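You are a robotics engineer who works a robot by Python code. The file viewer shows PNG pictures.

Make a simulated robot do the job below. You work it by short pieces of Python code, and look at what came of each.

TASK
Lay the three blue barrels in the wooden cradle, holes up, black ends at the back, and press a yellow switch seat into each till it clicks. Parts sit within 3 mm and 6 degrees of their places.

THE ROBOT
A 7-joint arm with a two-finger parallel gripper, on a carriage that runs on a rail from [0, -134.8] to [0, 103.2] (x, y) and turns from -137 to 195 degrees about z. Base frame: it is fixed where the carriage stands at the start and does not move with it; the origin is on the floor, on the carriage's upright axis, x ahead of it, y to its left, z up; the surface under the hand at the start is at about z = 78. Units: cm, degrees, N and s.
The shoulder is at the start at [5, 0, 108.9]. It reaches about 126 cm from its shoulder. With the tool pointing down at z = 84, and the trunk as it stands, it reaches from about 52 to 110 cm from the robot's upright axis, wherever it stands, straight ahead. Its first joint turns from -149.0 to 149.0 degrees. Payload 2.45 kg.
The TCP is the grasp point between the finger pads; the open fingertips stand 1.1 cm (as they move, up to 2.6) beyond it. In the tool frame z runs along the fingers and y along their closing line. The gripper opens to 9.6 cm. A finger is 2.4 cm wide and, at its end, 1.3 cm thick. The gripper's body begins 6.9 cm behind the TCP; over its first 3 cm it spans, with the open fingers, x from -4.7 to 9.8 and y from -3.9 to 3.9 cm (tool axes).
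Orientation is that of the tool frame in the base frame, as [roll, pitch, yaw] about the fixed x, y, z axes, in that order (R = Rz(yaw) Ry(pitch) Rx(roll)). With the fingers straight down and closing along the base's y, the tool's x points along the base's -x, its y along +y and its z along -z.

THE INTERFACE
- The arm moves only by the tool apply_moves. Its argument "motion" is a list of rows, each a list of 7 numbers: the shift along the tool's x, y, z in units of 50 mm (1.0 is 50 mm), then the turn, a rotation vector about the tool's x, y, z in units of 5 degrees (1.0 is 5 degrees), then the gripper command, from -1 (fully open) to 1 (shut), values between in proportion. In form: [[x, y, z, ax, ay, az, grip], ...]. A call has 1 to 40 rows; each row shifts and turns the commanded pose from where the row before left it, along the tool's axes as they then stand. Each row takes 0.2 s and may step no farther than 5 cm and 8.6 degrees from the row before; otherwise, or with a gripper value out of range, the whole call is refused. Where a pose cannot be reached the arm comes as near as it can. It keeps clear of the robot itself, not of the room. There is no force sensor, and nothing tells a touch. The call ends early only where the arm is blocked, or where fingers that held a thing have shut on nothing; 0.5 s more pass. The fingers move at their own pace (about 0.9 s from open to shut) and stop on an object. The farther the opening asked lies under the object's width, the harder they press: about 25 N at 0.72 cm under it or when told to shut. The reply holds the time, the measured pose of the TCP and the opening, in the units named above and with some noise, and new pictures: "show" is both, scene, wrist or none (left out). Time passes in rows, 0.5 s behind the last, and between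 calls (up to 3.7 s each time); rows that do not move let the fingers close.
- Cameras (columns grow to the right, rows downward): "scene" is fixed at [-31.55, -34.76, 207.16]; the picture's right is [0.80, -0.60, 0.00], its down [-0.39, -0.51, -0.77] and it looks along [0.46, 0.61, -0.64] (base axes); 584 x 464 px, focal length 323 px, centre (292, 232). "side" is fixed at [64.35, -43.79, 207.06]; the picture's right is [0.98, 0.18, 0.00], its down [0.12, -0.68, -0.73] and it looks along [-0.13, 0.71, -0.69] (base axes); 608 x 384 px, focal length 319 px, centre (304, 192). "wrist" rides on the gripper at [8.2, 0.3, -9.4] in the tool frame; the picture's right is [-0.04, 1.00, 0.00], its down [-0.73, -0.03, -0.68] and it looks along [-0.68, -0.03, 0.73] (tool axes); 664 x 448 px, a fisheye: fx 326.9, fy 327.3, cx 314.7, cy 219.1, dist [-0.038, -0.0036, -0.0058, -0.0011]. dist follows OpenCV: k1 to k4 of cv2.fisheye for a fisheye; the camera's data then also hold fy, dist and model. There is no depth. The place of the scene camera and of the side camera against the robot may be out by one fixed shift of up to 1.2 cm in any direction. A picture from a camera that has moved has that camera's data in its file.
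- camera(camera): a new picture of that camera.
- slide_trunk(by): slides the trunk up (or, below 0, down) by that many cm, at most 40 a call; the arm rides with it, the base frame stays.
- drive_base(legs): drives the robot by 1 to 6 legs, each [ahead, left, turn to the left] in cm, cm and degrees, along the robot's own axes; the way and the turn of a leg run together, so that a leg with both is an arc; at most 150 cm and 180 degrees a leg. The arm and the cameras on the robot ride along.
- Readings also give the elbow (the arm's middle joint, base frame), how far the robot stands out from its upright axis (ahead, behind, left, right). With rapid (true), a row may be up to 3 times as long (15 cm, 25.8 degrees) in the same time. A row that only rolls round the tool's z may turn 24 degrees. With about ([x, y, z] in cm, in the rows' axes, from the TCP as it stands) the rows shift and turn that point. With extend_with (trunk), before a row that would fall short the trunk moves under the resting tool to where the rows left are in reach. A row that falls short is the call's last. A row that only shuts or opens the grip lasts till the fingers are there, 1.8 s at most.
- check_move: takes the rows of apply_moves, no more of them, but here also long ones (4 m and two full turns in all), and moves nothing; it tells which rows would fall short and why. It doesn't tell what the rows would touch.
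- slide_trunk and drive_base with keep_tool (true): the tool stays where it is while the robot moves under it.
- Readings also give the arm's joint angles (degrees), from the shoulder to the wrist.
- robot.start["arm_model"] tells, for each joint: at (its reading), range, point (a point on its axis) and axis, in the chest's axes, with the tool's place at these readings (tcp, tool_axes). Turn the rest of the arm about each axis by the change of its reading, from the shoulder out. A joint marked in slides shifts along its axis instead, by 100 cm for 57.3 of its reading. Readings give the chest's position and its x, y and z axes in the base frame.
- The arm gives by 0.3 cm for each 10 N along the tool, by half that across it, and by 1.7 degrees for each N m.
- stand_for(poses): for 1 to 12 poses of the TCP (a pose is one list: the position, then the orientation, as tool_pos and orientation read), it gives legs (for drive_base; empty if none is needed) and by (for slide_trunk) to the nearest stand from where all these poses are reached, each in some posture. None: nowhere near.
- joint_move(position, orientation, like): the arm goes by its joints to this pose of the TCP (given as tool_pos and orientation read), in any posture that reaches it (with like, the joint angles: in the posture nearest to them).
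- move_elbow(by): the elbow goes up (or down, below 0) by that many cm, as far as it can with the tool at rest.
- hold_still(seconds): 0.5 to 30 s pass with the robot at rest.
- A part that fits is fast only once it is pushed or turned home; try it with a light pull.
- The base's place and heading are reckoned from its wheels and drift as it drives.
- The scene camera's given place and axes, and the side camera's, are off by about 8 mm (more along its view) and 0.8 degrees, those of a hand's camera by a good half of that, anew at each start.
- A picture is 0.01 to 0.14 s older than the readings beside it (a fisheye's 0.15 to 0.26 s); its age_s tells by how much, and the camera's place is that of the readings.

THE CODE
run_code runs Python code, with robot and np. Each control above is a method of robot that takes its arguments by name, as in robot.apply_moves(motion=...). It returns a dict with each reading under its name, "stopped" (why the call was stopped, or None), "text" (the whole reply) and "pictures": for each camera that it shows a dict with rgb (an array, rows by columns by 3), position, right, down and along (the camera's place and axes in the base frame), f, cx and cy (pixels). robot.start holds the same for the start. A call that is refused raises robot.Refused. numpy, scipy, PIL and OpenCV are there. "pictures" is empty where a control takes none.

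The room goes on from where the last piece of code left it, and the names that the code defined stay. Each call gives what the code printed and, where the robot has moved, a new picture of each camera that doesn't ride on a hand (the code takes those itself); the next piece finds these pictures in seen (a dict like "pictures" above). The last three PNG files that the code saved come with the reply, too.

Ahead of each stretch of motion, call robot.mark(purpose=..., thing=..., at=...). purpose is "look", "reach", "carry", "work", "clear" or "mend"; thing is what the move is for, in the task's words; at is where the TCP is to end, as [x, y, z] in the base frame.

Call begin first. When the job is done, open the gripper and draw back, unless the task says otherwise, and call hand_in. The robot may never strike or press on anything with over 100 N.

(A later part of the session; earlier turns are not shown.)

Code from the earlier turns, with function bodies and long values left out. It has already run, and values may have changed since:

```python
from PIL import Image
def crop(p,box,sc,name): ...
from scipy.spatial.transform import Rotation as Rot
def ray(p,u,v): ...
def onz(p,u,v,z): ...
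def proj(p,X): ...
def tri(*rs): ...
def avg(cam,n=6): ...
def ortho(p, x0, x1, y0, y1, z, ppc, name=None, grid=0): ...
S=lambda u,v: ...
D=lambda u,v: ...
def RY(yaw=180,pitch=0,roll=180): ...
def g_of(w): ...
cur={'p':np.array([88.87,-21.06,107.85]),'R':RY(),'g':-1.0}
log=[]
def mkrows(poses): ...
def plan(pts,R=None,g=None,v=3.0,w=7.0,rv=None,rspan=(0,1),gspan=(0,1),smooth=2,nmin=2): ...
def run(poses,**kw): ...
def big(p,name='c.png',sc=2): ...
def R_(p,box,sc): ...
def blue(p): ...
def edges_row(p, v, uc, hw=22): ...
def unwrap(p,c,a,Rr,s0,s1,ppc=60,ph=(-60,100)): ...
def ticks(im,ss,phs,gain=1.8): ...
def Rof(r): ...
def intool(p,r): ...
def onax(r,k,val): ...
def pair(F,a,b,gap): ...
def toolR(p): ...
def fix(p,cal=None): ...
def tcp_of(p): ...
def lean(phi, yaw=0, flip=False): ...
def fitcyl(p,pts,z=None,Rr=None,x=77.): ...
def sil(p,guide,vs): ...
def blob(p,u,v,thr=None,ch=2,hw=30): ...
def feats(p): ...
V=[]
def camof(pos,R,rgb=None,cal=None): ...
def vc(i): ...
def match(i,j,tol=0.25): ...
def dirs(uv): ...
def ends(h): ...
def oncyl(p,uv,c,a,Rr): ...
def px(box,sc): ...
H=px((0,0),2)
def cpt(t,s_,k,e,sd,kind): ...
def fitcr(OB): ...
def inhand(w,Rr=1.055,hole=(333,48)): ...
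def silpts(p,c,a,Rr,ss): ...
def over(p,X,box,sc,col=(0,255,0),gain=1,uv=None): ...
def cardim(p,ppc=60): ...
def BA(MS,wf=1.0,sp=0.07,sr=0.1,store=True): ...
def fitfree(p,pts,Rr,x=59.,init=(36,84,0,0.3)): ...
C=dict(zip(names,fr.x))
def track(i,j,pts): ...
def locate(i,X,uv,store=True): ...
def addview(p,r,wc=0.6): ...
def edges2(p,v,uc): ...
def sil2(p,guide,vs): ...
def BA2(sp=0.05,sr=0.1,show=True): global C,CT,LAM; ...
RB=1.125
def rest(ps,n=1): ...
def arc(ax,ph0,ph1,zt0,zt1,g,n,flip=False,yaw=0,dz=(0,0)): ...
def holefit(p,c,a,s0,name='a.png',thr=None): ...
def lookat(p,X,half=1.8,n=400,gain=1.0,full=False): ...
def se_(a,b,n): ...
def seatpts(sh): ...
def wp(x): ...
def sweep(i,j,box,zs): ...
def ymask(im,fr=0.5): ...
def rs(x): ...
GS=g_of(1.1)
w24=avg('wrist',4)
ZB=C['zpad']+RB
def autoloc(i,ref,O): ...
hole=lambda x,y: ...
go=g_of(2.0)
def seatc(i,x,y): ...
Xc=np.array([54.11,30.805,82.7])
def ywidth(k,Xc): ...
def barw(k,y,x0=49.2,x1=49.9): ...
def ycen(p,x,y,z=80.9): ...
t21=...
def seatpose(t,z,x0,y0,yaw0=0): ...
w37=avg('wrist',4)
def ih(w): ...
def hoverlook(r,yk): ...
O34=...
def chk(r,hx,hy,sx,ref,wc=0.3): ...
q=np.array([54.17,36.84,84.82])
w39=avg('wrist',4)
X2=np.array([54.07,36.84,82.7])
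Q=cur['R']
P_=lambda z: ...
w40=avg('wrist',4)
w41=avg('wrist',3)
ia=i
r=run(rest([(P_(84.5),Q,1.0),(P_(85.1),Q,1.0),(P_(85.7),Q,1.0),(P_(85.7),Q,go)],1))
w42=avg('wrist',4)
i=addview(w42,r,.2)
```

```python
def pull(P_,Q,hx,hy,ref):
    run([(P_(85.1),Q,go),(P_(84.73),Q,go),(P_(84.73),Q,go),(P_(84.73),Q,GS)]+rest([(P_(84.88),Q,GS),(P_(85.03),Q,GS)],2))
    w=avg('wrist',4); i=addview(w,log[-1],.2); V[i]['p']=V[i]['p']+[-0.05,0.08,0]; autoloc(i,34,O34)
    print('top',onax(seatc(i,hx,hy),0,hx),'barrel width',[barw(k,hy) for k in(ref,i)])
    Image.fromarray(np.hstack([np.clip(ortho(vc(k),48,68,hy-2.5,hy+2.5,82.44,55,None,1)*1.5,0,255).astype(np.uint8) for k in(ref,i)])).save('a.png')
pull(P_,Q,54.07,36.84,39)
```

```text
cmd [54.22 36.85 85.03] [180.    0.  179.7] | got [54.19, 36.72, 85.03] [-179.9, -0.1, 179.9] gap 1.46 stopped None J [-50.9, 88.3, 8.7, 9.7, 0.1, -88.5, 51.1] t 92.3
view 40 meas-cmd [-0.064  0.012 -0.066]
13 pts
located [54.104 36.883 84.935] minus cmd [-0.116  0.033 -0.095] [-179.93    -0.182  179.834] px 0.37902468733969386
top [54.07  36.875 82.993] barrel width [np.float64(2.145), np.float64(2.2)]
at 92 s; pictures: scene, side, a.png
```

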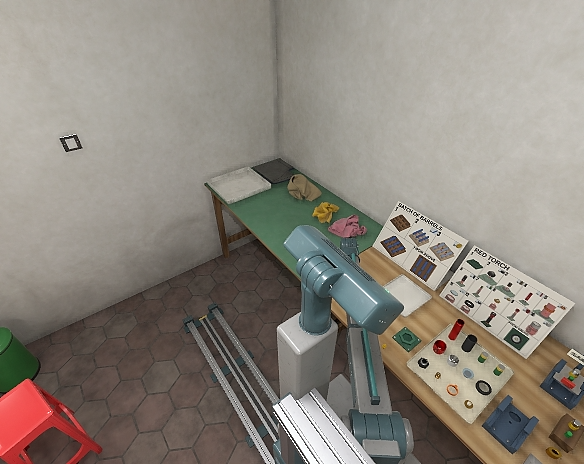

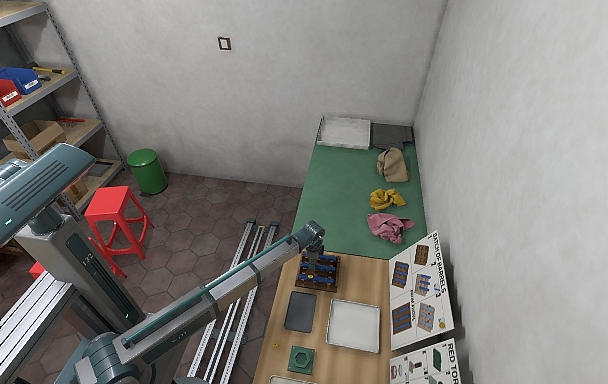

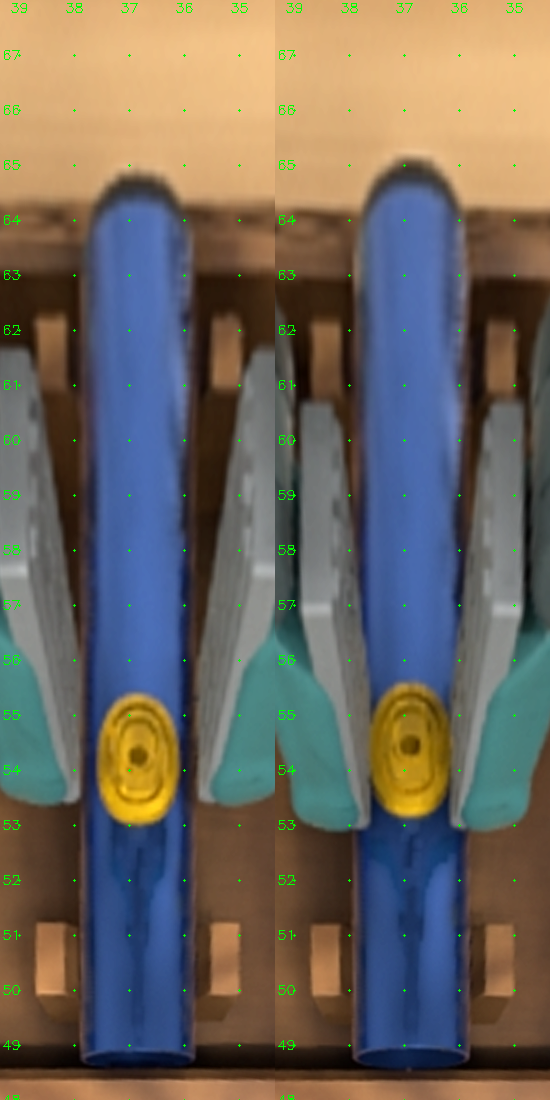

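```python
P_=lambda z:np.array([54.22,36.83,z]); g2=g_of(2.3)
run([(P_(84.86),Q,GS),(P_(84.72),Q,GS),(P_(84.72),Q,GS)])
robot.mark(purpose='clear',thing='yellow switch seat',at=[54.1,36.8,86.7])
run([(P_(84.72),Q,g2),(P_(85.5),Q,g2),(P_(86.7),Q,g2)])
pre=np.array([45.29,1.09,83.1]); Rg=RY(184.3)
ps=rest(plan([P_(88.3)+[-.4,-1.5,0],pre+[0.4,1.5,3.5],pre],R=Rg,v=3.5),2); ck=robot.check_move(motion=mkrows(ps))['text']; print(ck)
if 'every' in ck:
    robot.mark(purpose='reach',thing='yellow switch seat',at=[45.25,1.0,80.9])
    r=run(ps); w43=avg('wrist',4); big(w43); i=addview(w43,r); tc=camof(np.zeros(3),RY(),w43['rgb'])
    Image.fromarray(np.hstack([np.clip(ortho(t,-2,2,-1.7,1.7,-4.3,200,None,.5)*1.3,0,255).astype(np.uint8) for t in(t21,tc)])).save('a.png')
```

```text
cmd [54.22 36.83 84.72] [180.    0.  179.7] | got [54.22, 36.67, 84.77] [-179.9, -0.1, 179.9] gap 1.46 stopped None J [-50.8, 88.1, 8.7, 9.7, 0.0, -88.2, 51.1] t 93.1
cmd [54.22 36.83 86.7 ] [180.    0.  179.7] | got [54.26, 36.68, 86.69] [-180.0, 0.0, 179.9] gap 2.32 stopped None J [-50.9, 89.5, 8.7, 9.7, 0.0, -89.6, 51.1] t 94.7
every row is in reach
cmd [45.29  1.09 83.1 ] [-180.     0.  -175.7] | got [45.26, 0.93, 83.28] [179.8, -0.1, -175.7] gap 2.32 stopped None J [-31.5, 85.1, 0.1, 0.8, 0.3, -85.2, 27.3] t 97.7
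view 41 meas-cmd [ 0.047 -0.066  0.125]
at 98 s; pictures: scene, side, c.png, a.png
```

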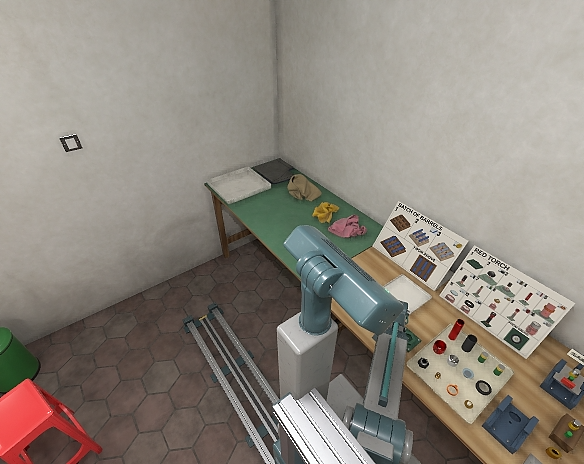

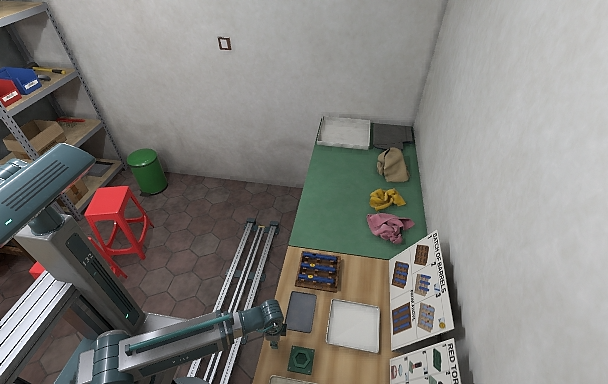

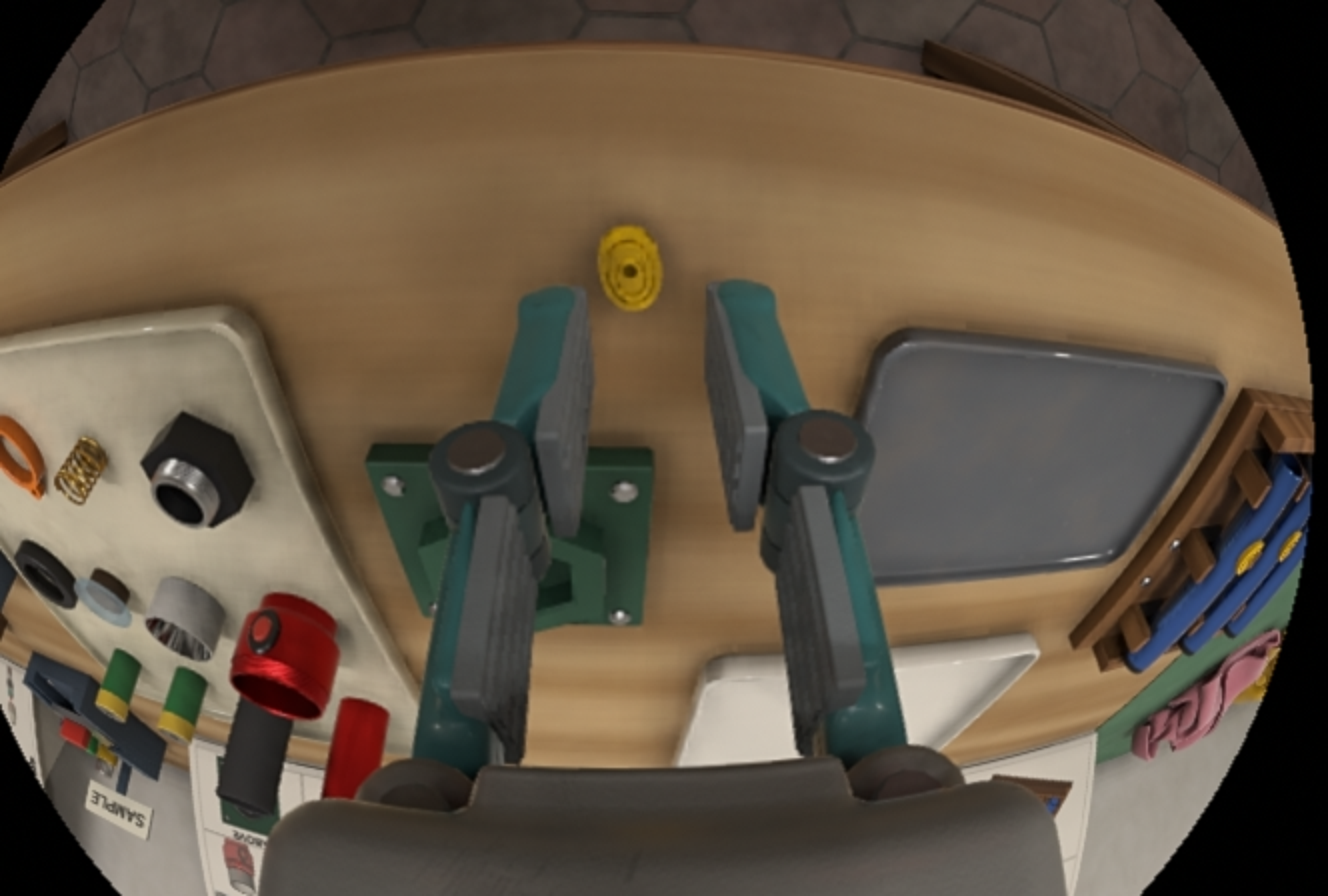

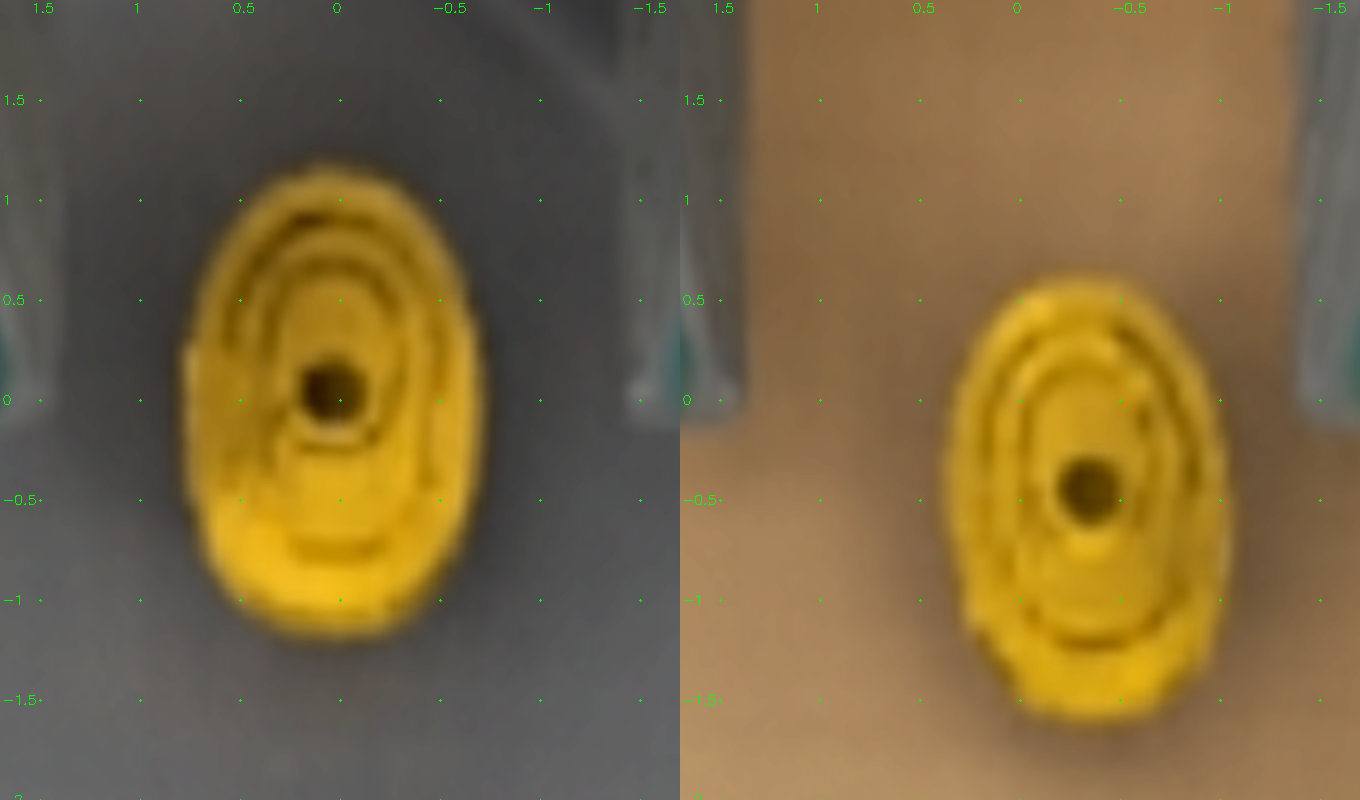

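```python
tg=cur['p']+Rot.from_euler('z',4.3,degrees=True).apply([-0.38,-0.30,0]); tg[2]=80.88; Rg=RY(187.8)
ps=rest(plan([tg+[0,0,1.1],tg],R=Rg,v=1.0,rspan=(0,.6)),2); ck=robot.check_move(motion=mkrows(ps))['text']; print(ck)
if 'every' in ck:
    r=run(ps); w44=avg('wrist',4); i=addview(w44,r); Image.fromarray(np.hstack([ih(w37),ih(w44)])).save('a.png')
```

```text
every row is in reach
cmd [44.934  0.762 80.88 ] [ 180.     0.  -172.2] | got [45.11, 0.56, 80.87] [179.8, -0.2, -172.3] gap 2.32 stopped None J [-31.3, 82.4, 0.1, 0.6, 0.2, -82.4, 23.6] t 99.1
view 42 meas-cmd [ 0.124 -0.003  0.049]
at 99 s; pictures: scene, side, a.png
```

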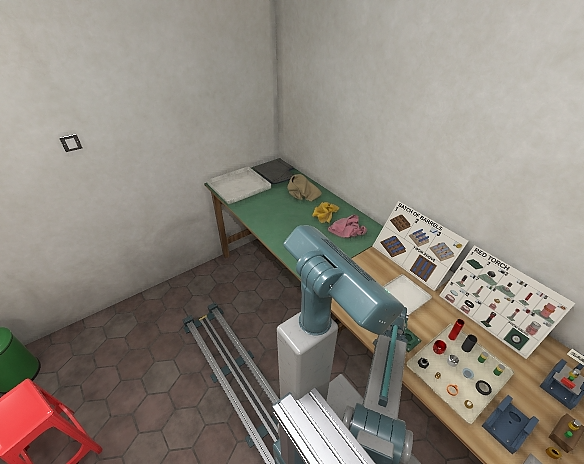

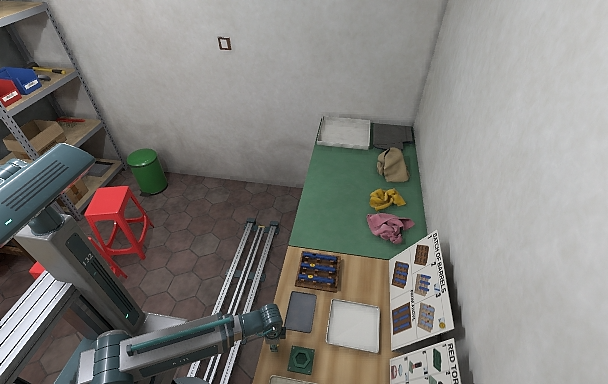

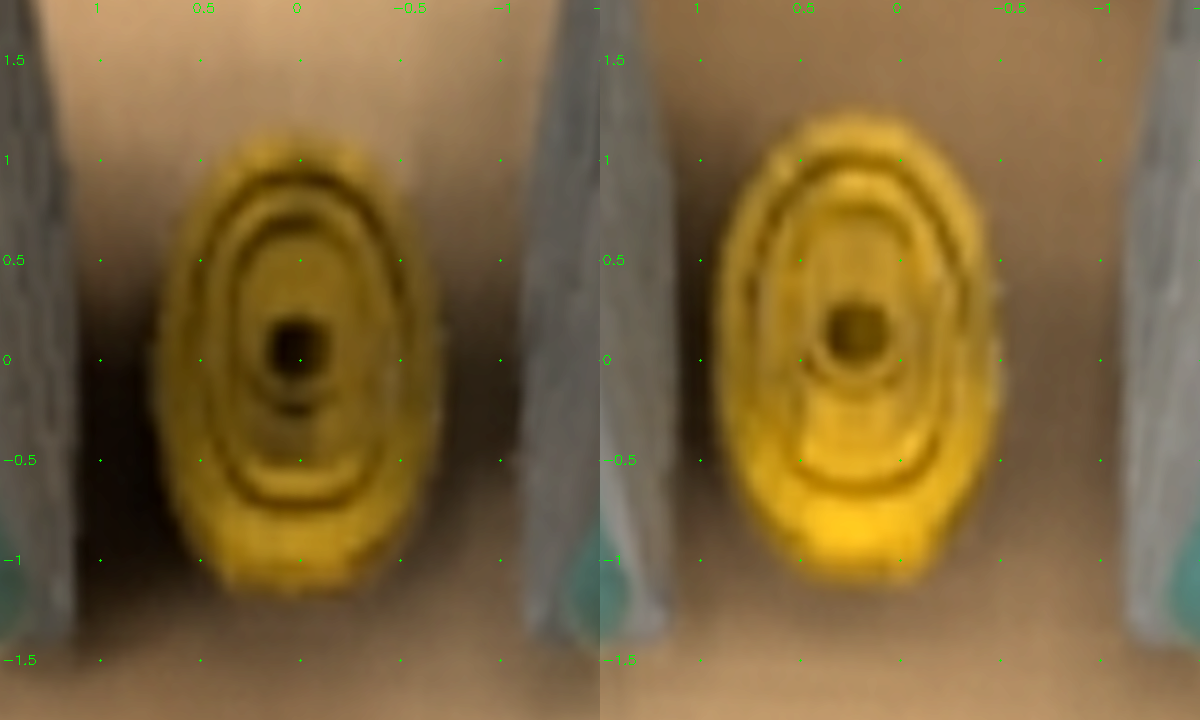

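```python
tg=tg+Rg.apply([0,0.19,0]); r=run([(tg,Rg,g2),(tg,Rg,GS)])
def hoverlook(r,ref=34,O=None):
    w=avg('wrist',4); i=addview(w,r,0.2); V[i]['p']=V[i]['p']+[-0.05,0.08,0]; autoloc(i,34,O34); p=vc(i)
    (y,yaw,Rr),e=fitcyl(p,sil2(w,[(307,30),(309,135)],range(30,108,2)),ZB,x=54.2); print('barrel',y,yaw,Rr,e)
    s_,ph=holefit(p,np.array([54.2,y,ZB]),[1,0,0.],-.1,'b.png',thr=70)
    Image.fromarray(np.hstack([ih(w24),ih(w)])).save('a.png'); big(w); return w,i,np.array([54.2+s_,y+RB*np.sin(np.radians(ph))]),ph
if 1.35<r['finger_gap']<1.6:
    hv=np.array([54.65,42.83,87.5])
    robot.mark(purpose='carry',thing='yellow switch seat',at=[54.0,42.83,84.85])
    r=run(rest(plan([tg+[0.3,0.3,6.5],hv],R=RY(179.7),v=3.5,rspan=(.12,.9)),3))
    w45,i,h3_,ph3=hoverlook(r); print(h3_)
```

```text
cmd [44.908  0.951 80.88 ] [ 180.     0.  -172.2] | got [44.96, 0.88, 80.94] [179.8, -0.1, -172.3] gap 1.48 stopped None J [-31.6, 82.4, 0.1, 0.7, 0.2, -82.4, 23.8] t 100.2
cmd [54.65 42.83 87.5 ] [180.    0.  179.7] | got [54.49, 42.74, 87.48] [-180.0, -0.2, 179.8] gap 1.48 stopped None J [-53.3, 90.2, 10.4, 10.9, 0.3, -90.3, 53.6] t 104.0
view 43 meas-cmd [-0.169  0.067 -0.009]
10 pts
located [54.518 42.814 87.43 ] minus cmd [-0.132 -0.016 -0.07 ] [179.99   -0.304 179.766] px 0.20160930929276333
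barrel 42.8324347510659 0.07903446810137028 1.075410033228934 0.01201251531766045
hole s -0.16 len 1.77 | phi -27.2..27.2 mid 0.0 centroid -0.0
[54.043 42.833]
at 104 s; pictures: scene, side, b.png, a.png, c.png
```

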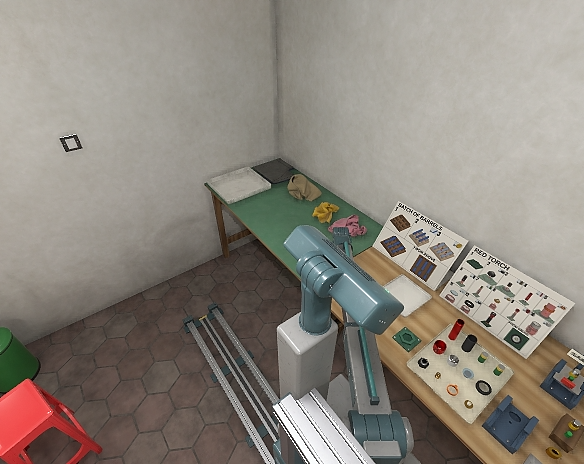

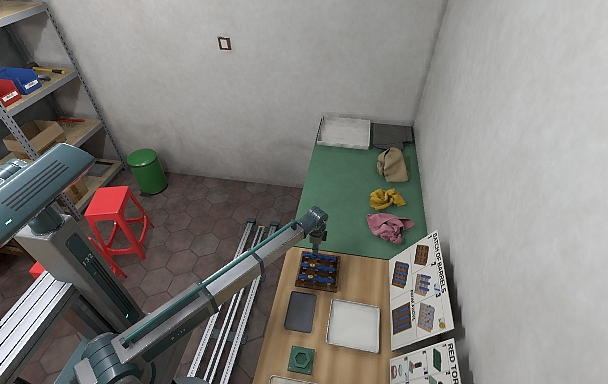

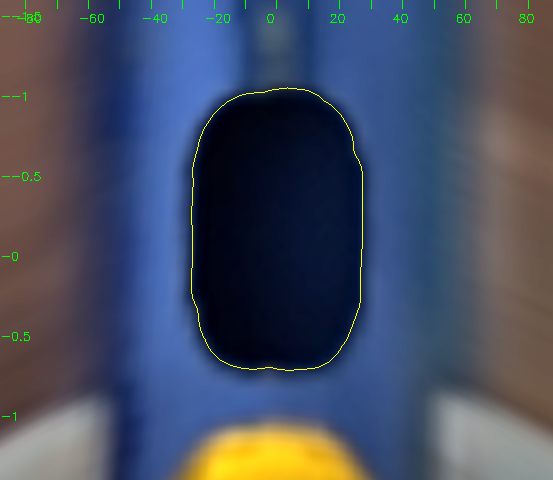

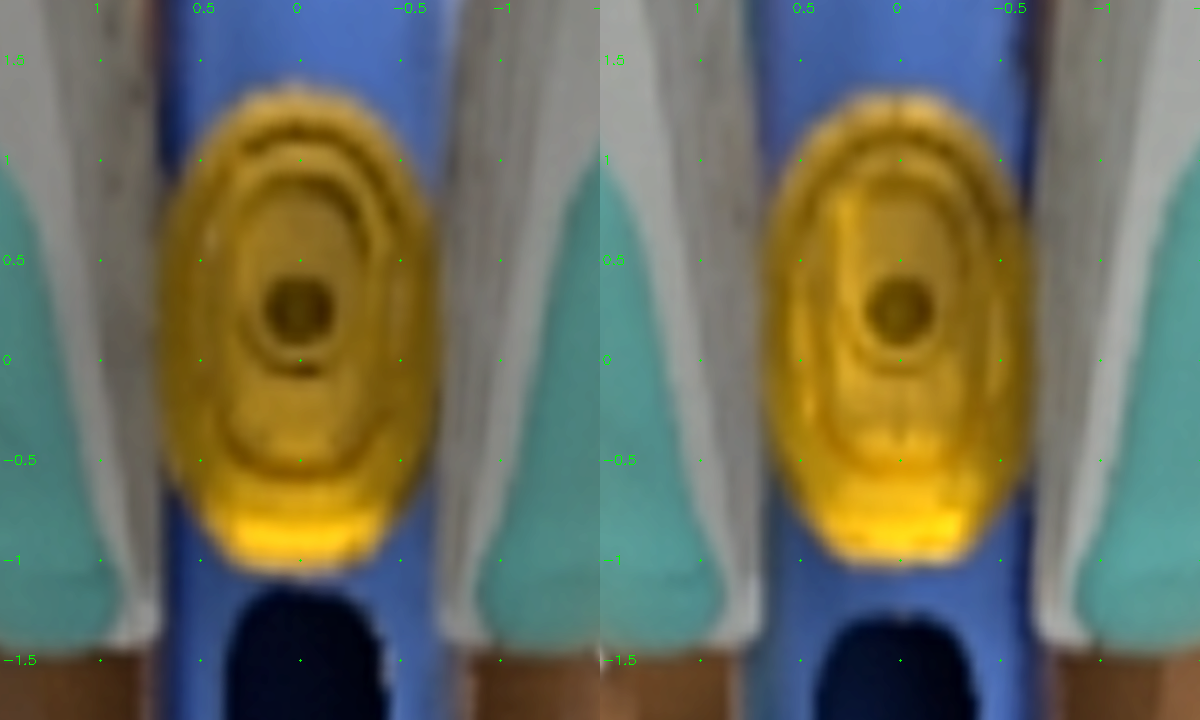

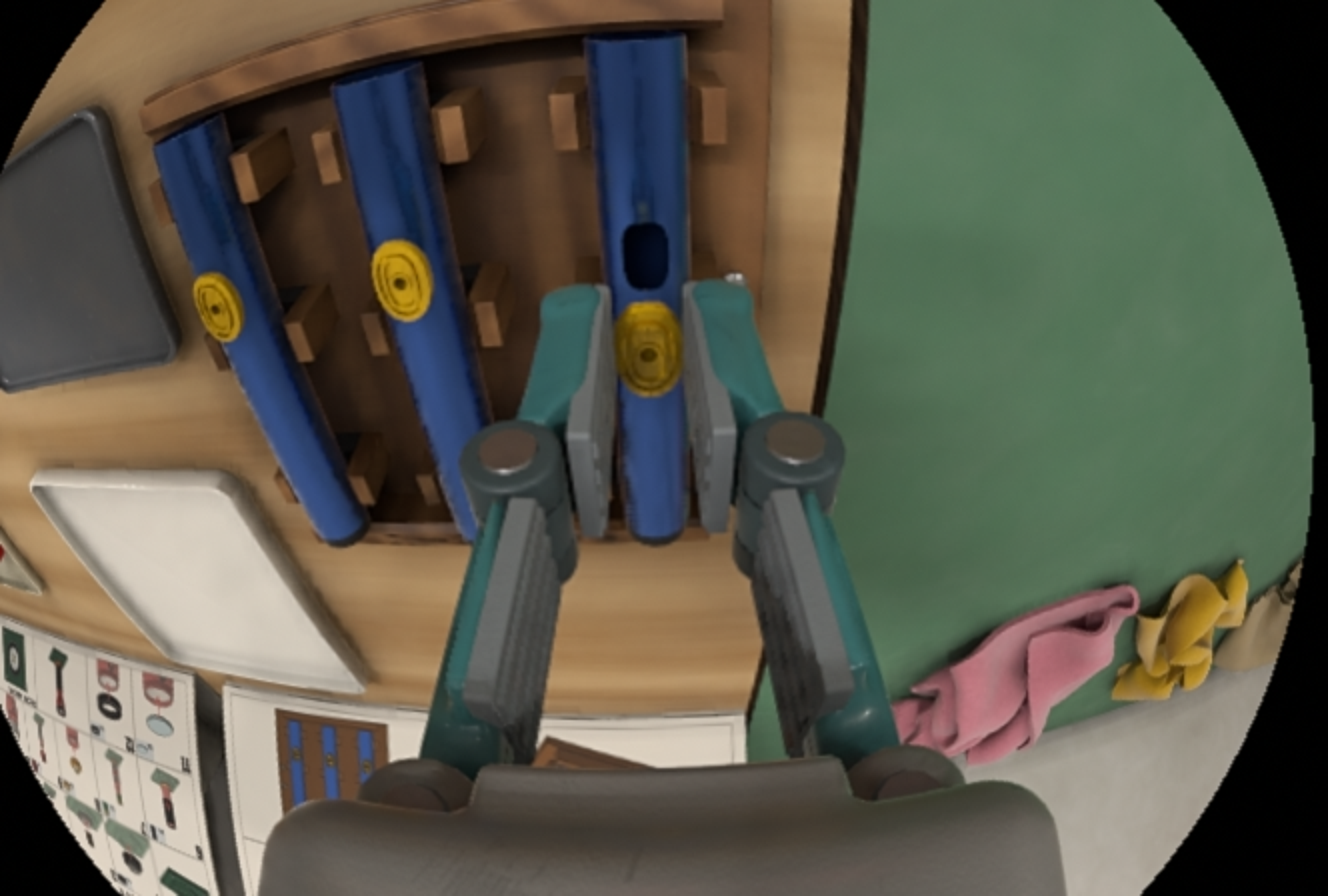

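```python
O43=[(H(311,134),(0,0,-1,-1,'ot')),(H(321,185),(0,0,1,-1,'ot')),(H(461,102),(0,0,-1,1,'ot')),(H(469,161),(0,0,1,1,'ot')),(H(549,94),(1,0,-1,-1,'ot')),(H(553,151),(1,0,1,-1,'ot')),(H(728,86),(1,0,-1,1,'ot')),(H(727,144),(1,0,1,1,'ot')),(H(244,151),(-1,0,-1,1,'ot')),(H(256,200),(-1,0,1,1,'ot')),(H(492,302),(0,1,-1,1,'ot')),(H(502,346),(0,1,1,1,'ot')),(H(360,315),(0,1,-1,-1,'ot')),(H(372,356),(0,1,1,-1,'ot')),(H(298,322),(-1,1,-1,1,'ot')),(H(313,361),(-1,1,1,1,'ot')),(H(372,505),(-1,2,1,1,'ot'))]
def look43(r,wc=.2):
    w=avg('wrist',4); i=addview(w,r,wc); V[i]['p']=V[i]['p']+[-0.03,0.03,0]; autoloc(i,43,O43); return i
hx,hy=54.045,42.833; X3=np.array([hx,hy,82.7])
Q=RY(179.8); q=np.array([53.93,42.84,85.4])
r=run(rest(plan([q],R=Q,v=1.1),3)); i=look43(r)
print('seat',V[i]['pb']+(V[i]['Rb']*RY().inv()).apply([.25,0,-2.7]),'top',onax(seatc(i,hx,hy),0,hx))
Image.fromarray(np.hstack([over(vc(21),hole(54.11,30.805),(285,115,365,205),9,gain=1.6),over(vc(i),hole(hx,hy),(285,115,365,205),9,gain=1.6)])).save('a.png')
```

```text
cmd [53.93 42.84 85.4 ] [180.    0.  179.8] | got [53.75, 42.64, 85.49] [-180.0, -0.2, 179.8] gap 1.48 stopped None J [-53.6, 88.7, 10.3, 10.7, 0.3, -88.9, 53.9] t 105.5
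view 44 meas-cmd [-0.097 -0.128  0.093]
15 pts
located [53.853 42.818 85.333] minus cmd [-0.077 -0.022 -0.067] [179.96   -0.332 179.75 ] px 0.1029960582010645
seat [54.088 42.819 82.632] top [54.045 42.798 83.397]
at 106 s; pictures: scene, side, a.png
```

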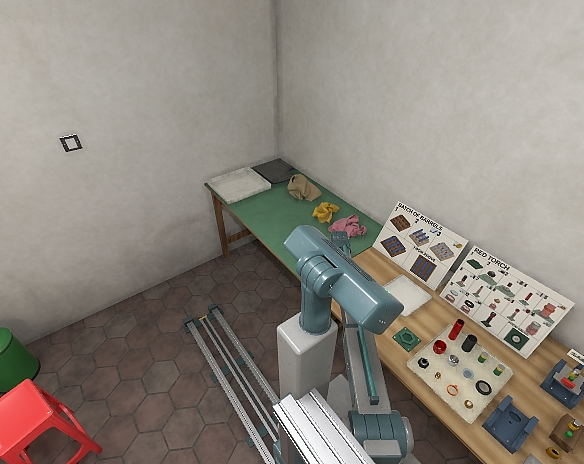

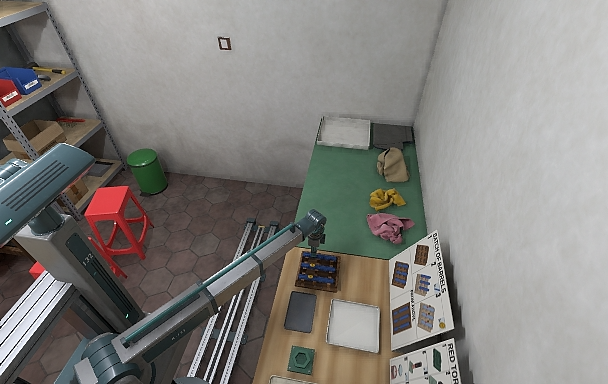

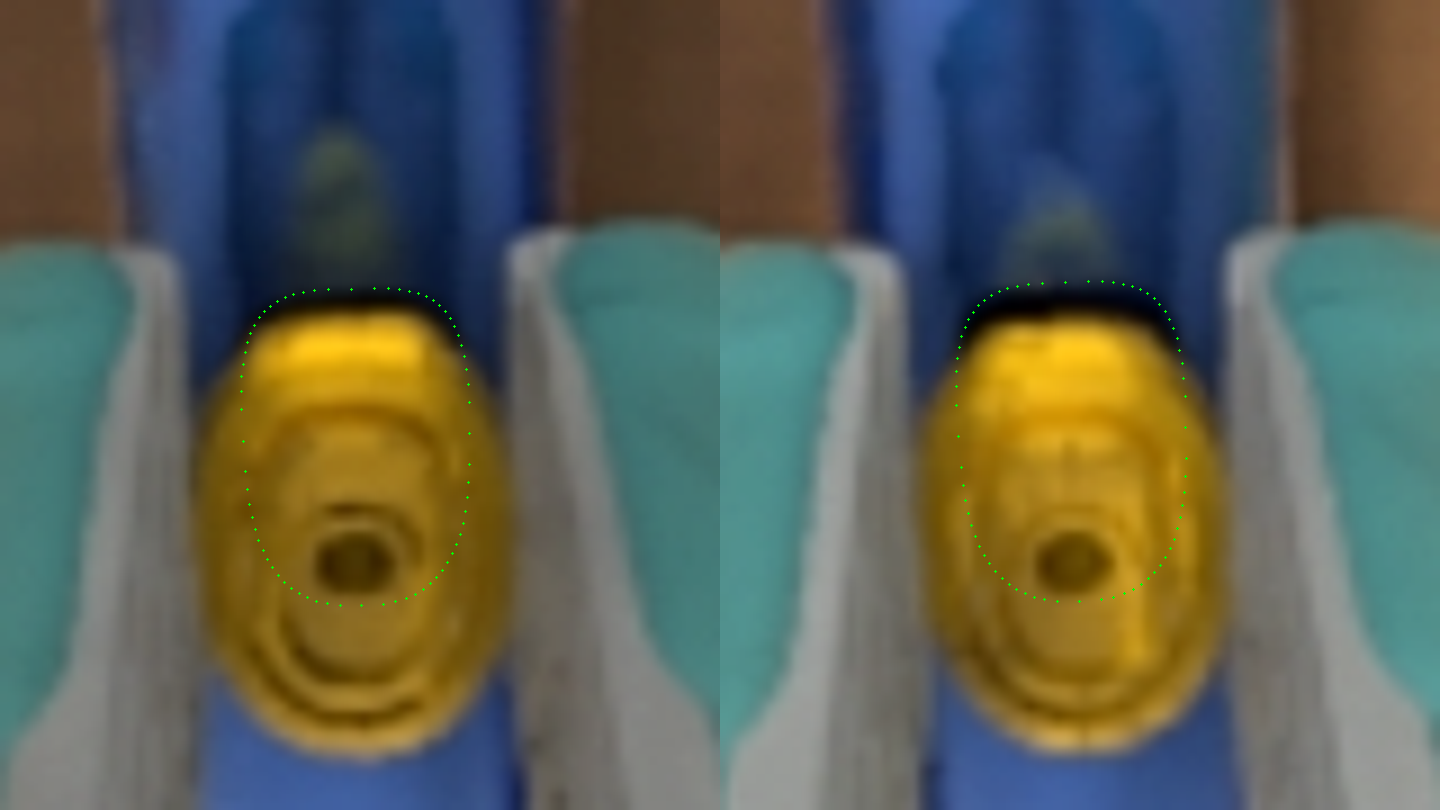

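```python
q=np.array([53.91,42.86,84.85]); P_=lambda z:np.array([54.15,42.85,z])
r=run([(q+[0,0,.33],Q,GS),(q+[0,0,.13],Q,GS),(q,Q,GS),(q,Q,GS),(q,Q,go),(q+[0,0,.6],Q,go)]+rest([(P_(86.05),Q,go)],1))
i=look43(r); print(onax(seatc(i,hx,hy),0,hx))
Image.fromarray(np.hstack([lookat(vc(36),X2,n=700,gain=1.6),lookat(vc(i),X3,n=700,gain=1.6)])).save('a.png')
```

```text
cmd [54.15 42.85 86.05] [180.    0.  179.8] | got [53.96, 42.74, 86.11] [179.9, -0.2, 179.8] gap 2.04 stopped None J [-53.5, 89.2, 10.3, 10.8, 0.3, -89.3, 53.7] t 107.6
view 45 meas-cmd [-0.145 -0.069  0.038]
14 pts
located [53.957 42.835 85.7  ] minus cmd [-0.193 -0.015 -0.35 ] [179.935  -0.196 179.866] px 0.15782820187605753
[54.045 42.829 83.102]
at 108 s; pictures: scene, side, a.png
```

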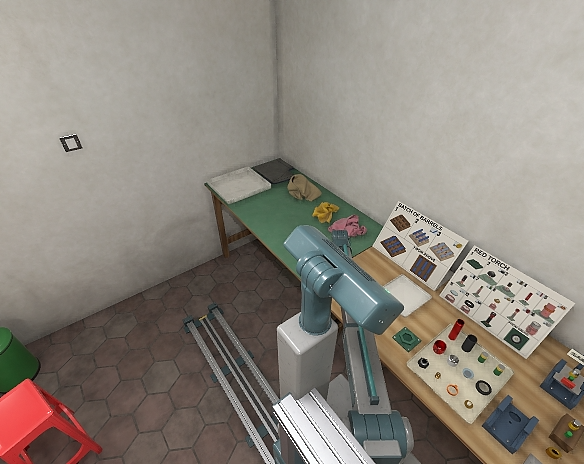

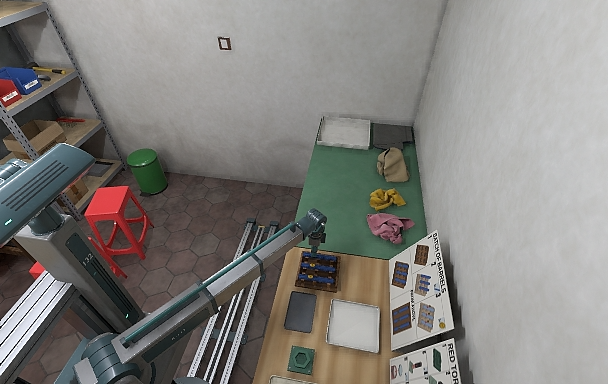

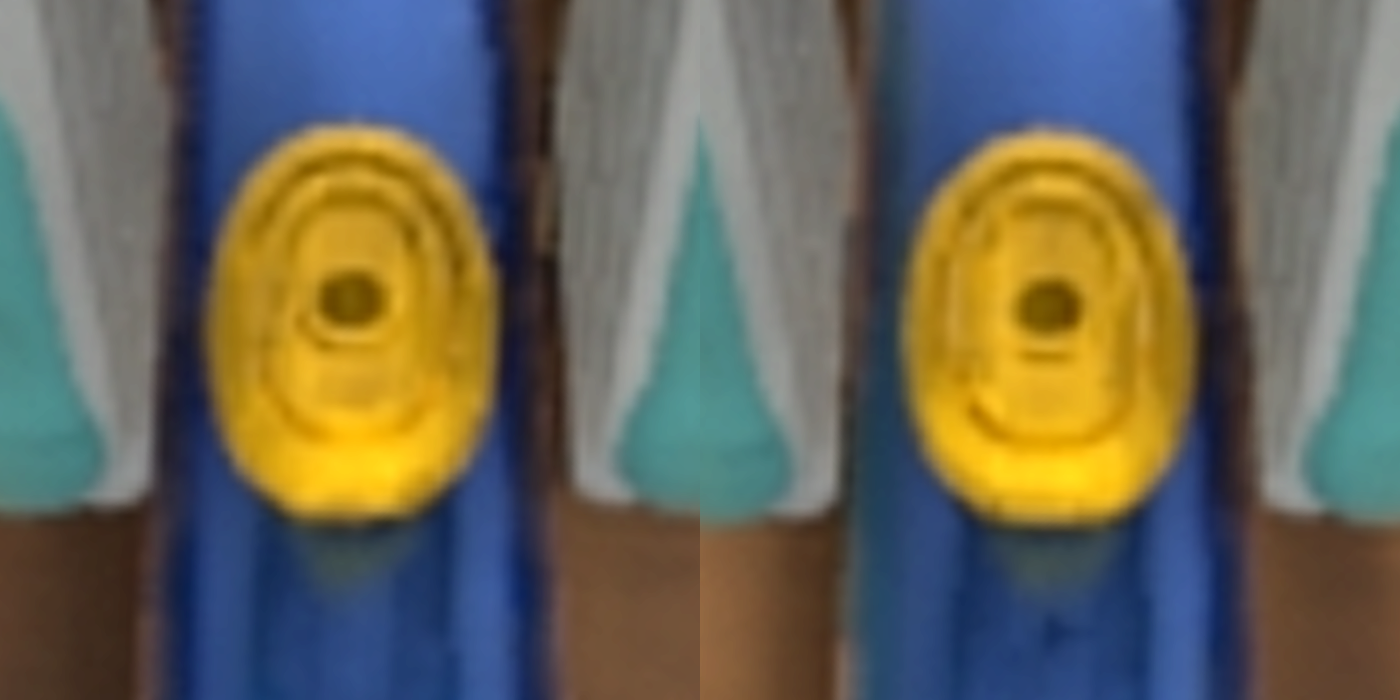

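```python
robot.mark(purpose='work',thing='yellow switch seat',at=[54.05,42.83,85.05])
r=run([(P_(86.05),Q,1.0)]+[(P_(z),Q,1.0) for z in(85.6,85.2,84.8,84.4,84.0,83.7,83.7,83.7)]); ia=look43(r,0)
r=run(rest([(P_(84.5),Q,1.0),(P_(85.1),Q,1.0),(P_(85.7),Q,1.0),(P_(85.7),Q,go)],1))
i3r=look43(r); print(onax(seatc(i3r,hx,hy),0,hx))
Image.fromarray(np.hstack([lookat(vc(39),X2,n=520,gain=1.6),lookat(vc(i3r),X3,n=520,gain=1.6),lookat(vc(ia),X3,n=520,gain=1.6)])).save('a.png')
```

```text
cmd [54.15 42.85 83.7 ] [180.    0.  179.8] | got [53.99, 42.62, 85.14] [179.6, 0.1, 179.8] gap 0.0 stopped None J [-53.5, 88.4, 10.3, 10.7, 0.2, -88.1, 53.8] t 109.9
view 46 meas-cmd [-0.175 -0.173  1.395]
15 pts
located [53.984 42.789 85.047] minus cmd [-0.166 -0.061  1.347] [179.549   0.018 179.76 ] px 0.08419249570225418
cmd [54.15 42.85 85.7 ] [180.    0.  179.8] | got [54.04, 42.7, 85.79] [-180.0, -0.3, 179.8] gap 1.99 stopped None J [-53.4, 89.0, 10.3, 10.7, 0.3, -89.0, 53.7] t 111.4
view 47 meas-cmd [-0.077 -0.088  0.097]
15 pts
located [54.081 42.781 85.668] minus cmd [-0.069 -0.069 -0.032] [179.876  -0.333 179.778] px 0.07189660178360668
[54.045 42.824 82.668]
at 111 s; pictures: scene, side, a.png
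```

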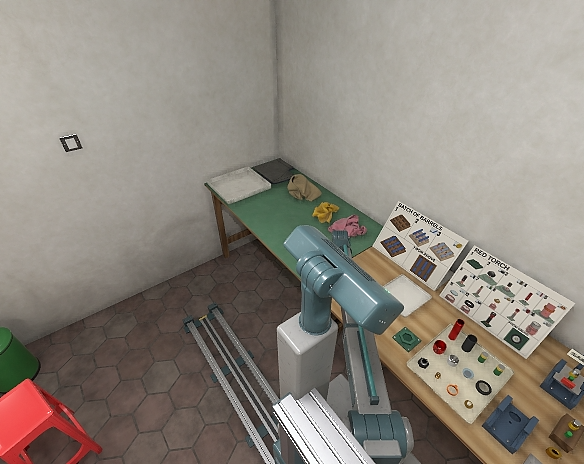

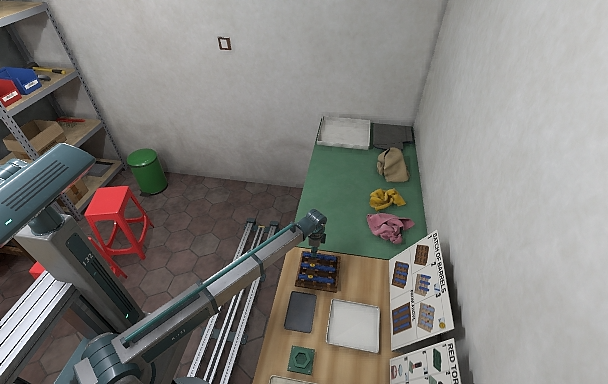

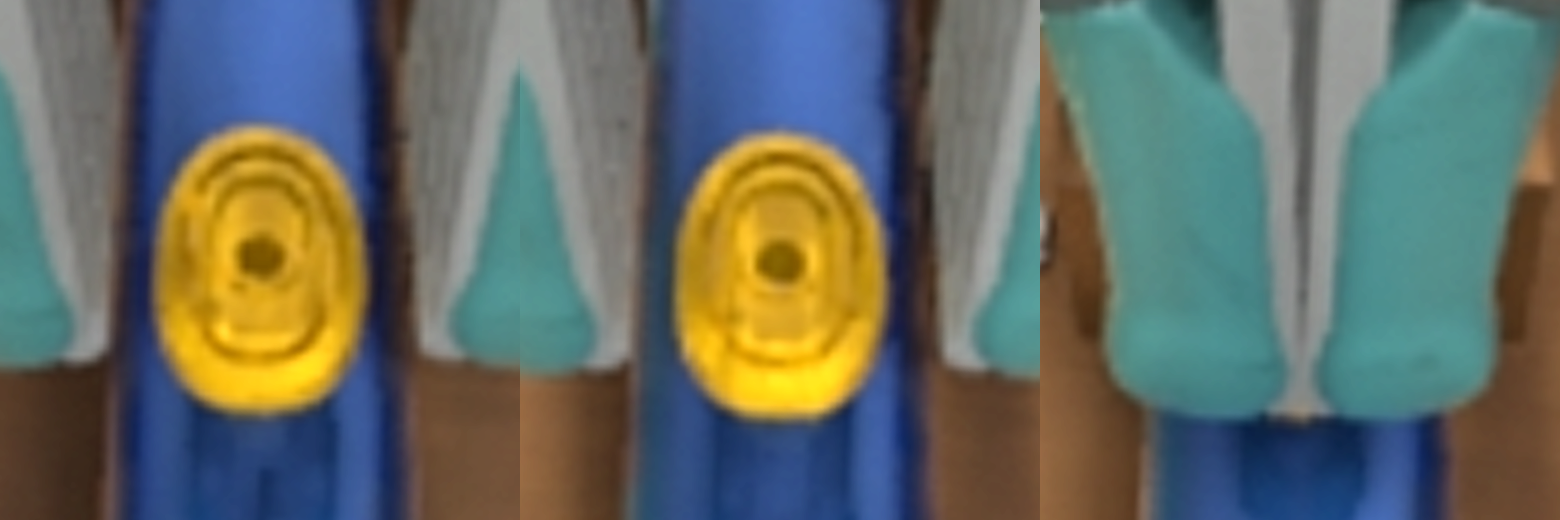

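```python
P_=lambda z:np.array([54.15,42.87,z])
r=run([(P_(85.1),Q,go),(P_(84.73),Q,go),(P_(84.73),Q,go),(P_(84.73),Q,GS)]+rest([(P_(84.88),Q,GS),(P_(85.03),Q,GS)],2))
i=look43(r); print('top',onax(seatc(i,hx,hy),0,hx),'barrel width',[barw(k,hy) for k in(i3r,i)])
Image.fromarray(np.hstack([np.clip(ortho(vc(k),48,68,hy-2.5,hy+2.5,82.44,55,None,1)*1.5,0,255).astype(np.uint8) for k in(i3r,i)])).save('a.png')
```

```text
cmd [54.15 42.87 85.03] [180.    0.  179.8] | got [54.04, 42.71, 85.06] [-180.0, -0.3, 179.8] gap 1.48 stopped None J [-53.4, 88.5, 10.3, 10.8, 0.3, -88.5, 53.7] t 113.7
view 48 meas-cmd [-0.104 -0.108 -0.069]
15 pts
located [54.078 42.786 84.912] minus cmd [-0.072 -0.084 -0.118] [179.886  -0.353 179.763] px 0.04814260382103441
top [54.045 42.772 82.957] barrel width [np.float64(2.145), np.float64(2.195)]
at 114 s; pictures: scene, side, a.png
```

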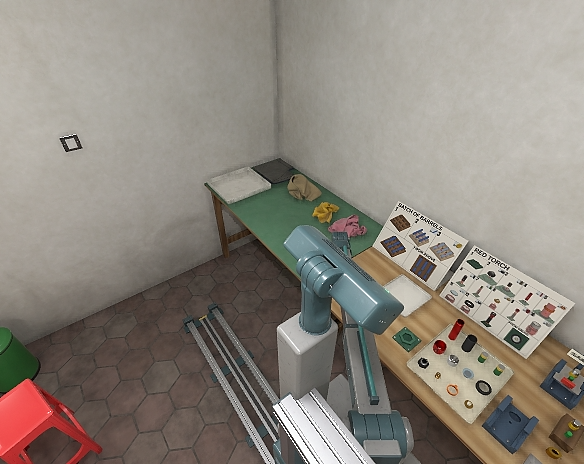

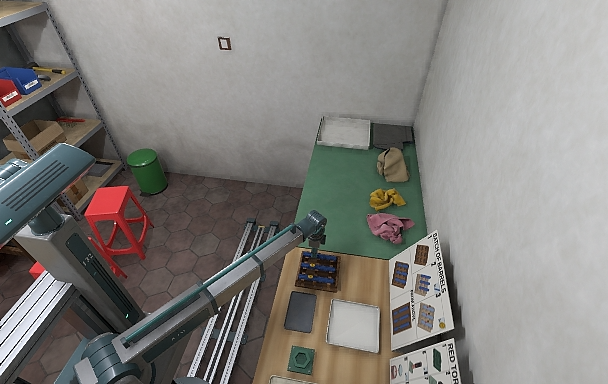

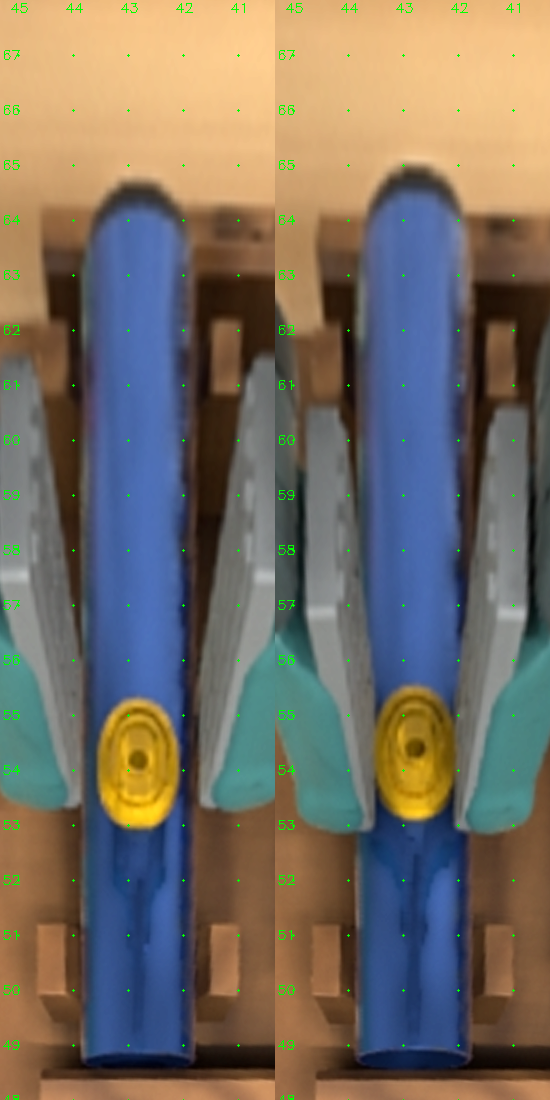

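```python
P_=lambda z:np.array([54.19,42.90,z])
run([(P_(84.86),Q,GS),(P_(84.72),Q,GS),(P_(84.72),Q,GS)])
end=np.array([53.0,37.0,97.0])
robot.mark(purpose='clear',thing='yellow switch seat',at=list(map(float,end)))
ps=[(P_(84.72),Q,g2)]; sv=dict(cur); cur['g']=g2; ps+=plan([P_(89),end],g=-1.0,v=2.5,gspan=(.25,1)); cur.update(sv)
r=run(rest(ps,3)); wf=avg('wrist',4); big(wf); i=addview(wf,r,.2); autoloc(i,34,O34); p=vc(i); out=[]
for k,y0 in enumerate((30.85,36.83,42.81)):
    gd=[tuple(proj(p,[x,y0,ZB])[0]) for x in(49.5,52.5,56,60)]; vs=list(range(int(gd[0][1])+1,int(gd[1][1])))+list(range(int(gd[2][1])+8,min(int(gd[3][1]),160)))
    (y,yaw,Rr),e=fitcyl(p,sil2(wf,gd,vs),ZB,x=54.1); s_=onax(seatc(i,54.08,y0),2,82.68)
    print('place %.2f barrel y %.2f yaw %.1f R %.2f seat x %.2f y %.2f roll %.1f'%(y0,y,yaw,Rr,s_[0],s_[1],np.degrees((s_[1]-y)/1.37)))
print('wanted x',C['x']-8.62*11.79/12)
Image.fromarray(np.clip(ortho(p,46,68,26,48,81.6,45,None,2)*1.3,0,255).astype(np.uint8)).save('a.png')
crop(avg('side',3),(250,220,470,384),5,'b.png')
```

```text
cmd [54.19 42.9  84.72] [180.    0.  179.8] | got [54.13, 42.63, 84.77] [-180.0, -0.3, 179.8] gap 1.48 stopped None J [-53.4, 88.3, 10.3, 10.8, 0.3, -88.3, 53.7] t 114.8
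cmd [53. 37. 97.] [180.    0.  179.8] | got [53.04, 36.86, 97.2] [179.7, -0.1, 179.8] gap 9.57 stopped None J [-51.5, 97.2, 9.0, 9.4, 0.3, -97.2, 51.8] t 117.6
view 49 meas-cmd [ 0.003 -0.033  0.17 ]
13 pts
located [53.013 36.974 96.865] minus cmd [ 0.013 -0.026 -0.135] [179.704  -0.175 179.831] px 0.15280033213547028
place 30.85 barrel y 30.79 yaw -0.0 R 1.08 seat x 54.10 y 30.86 roll 2.9
place 36.83 barrel y 36.79 yaw -0.1 R 1.08 seat x 54.12 y 36.82 roll 1.4
place 42.81 barrel y 42.88 yaw 0.0 R 1.08 seat x 54.10 y 42.83 roll -2.2
wanted x 54.17820797262068
at 118 s; pictures: scene, side, c.png, a.png, b.png
```

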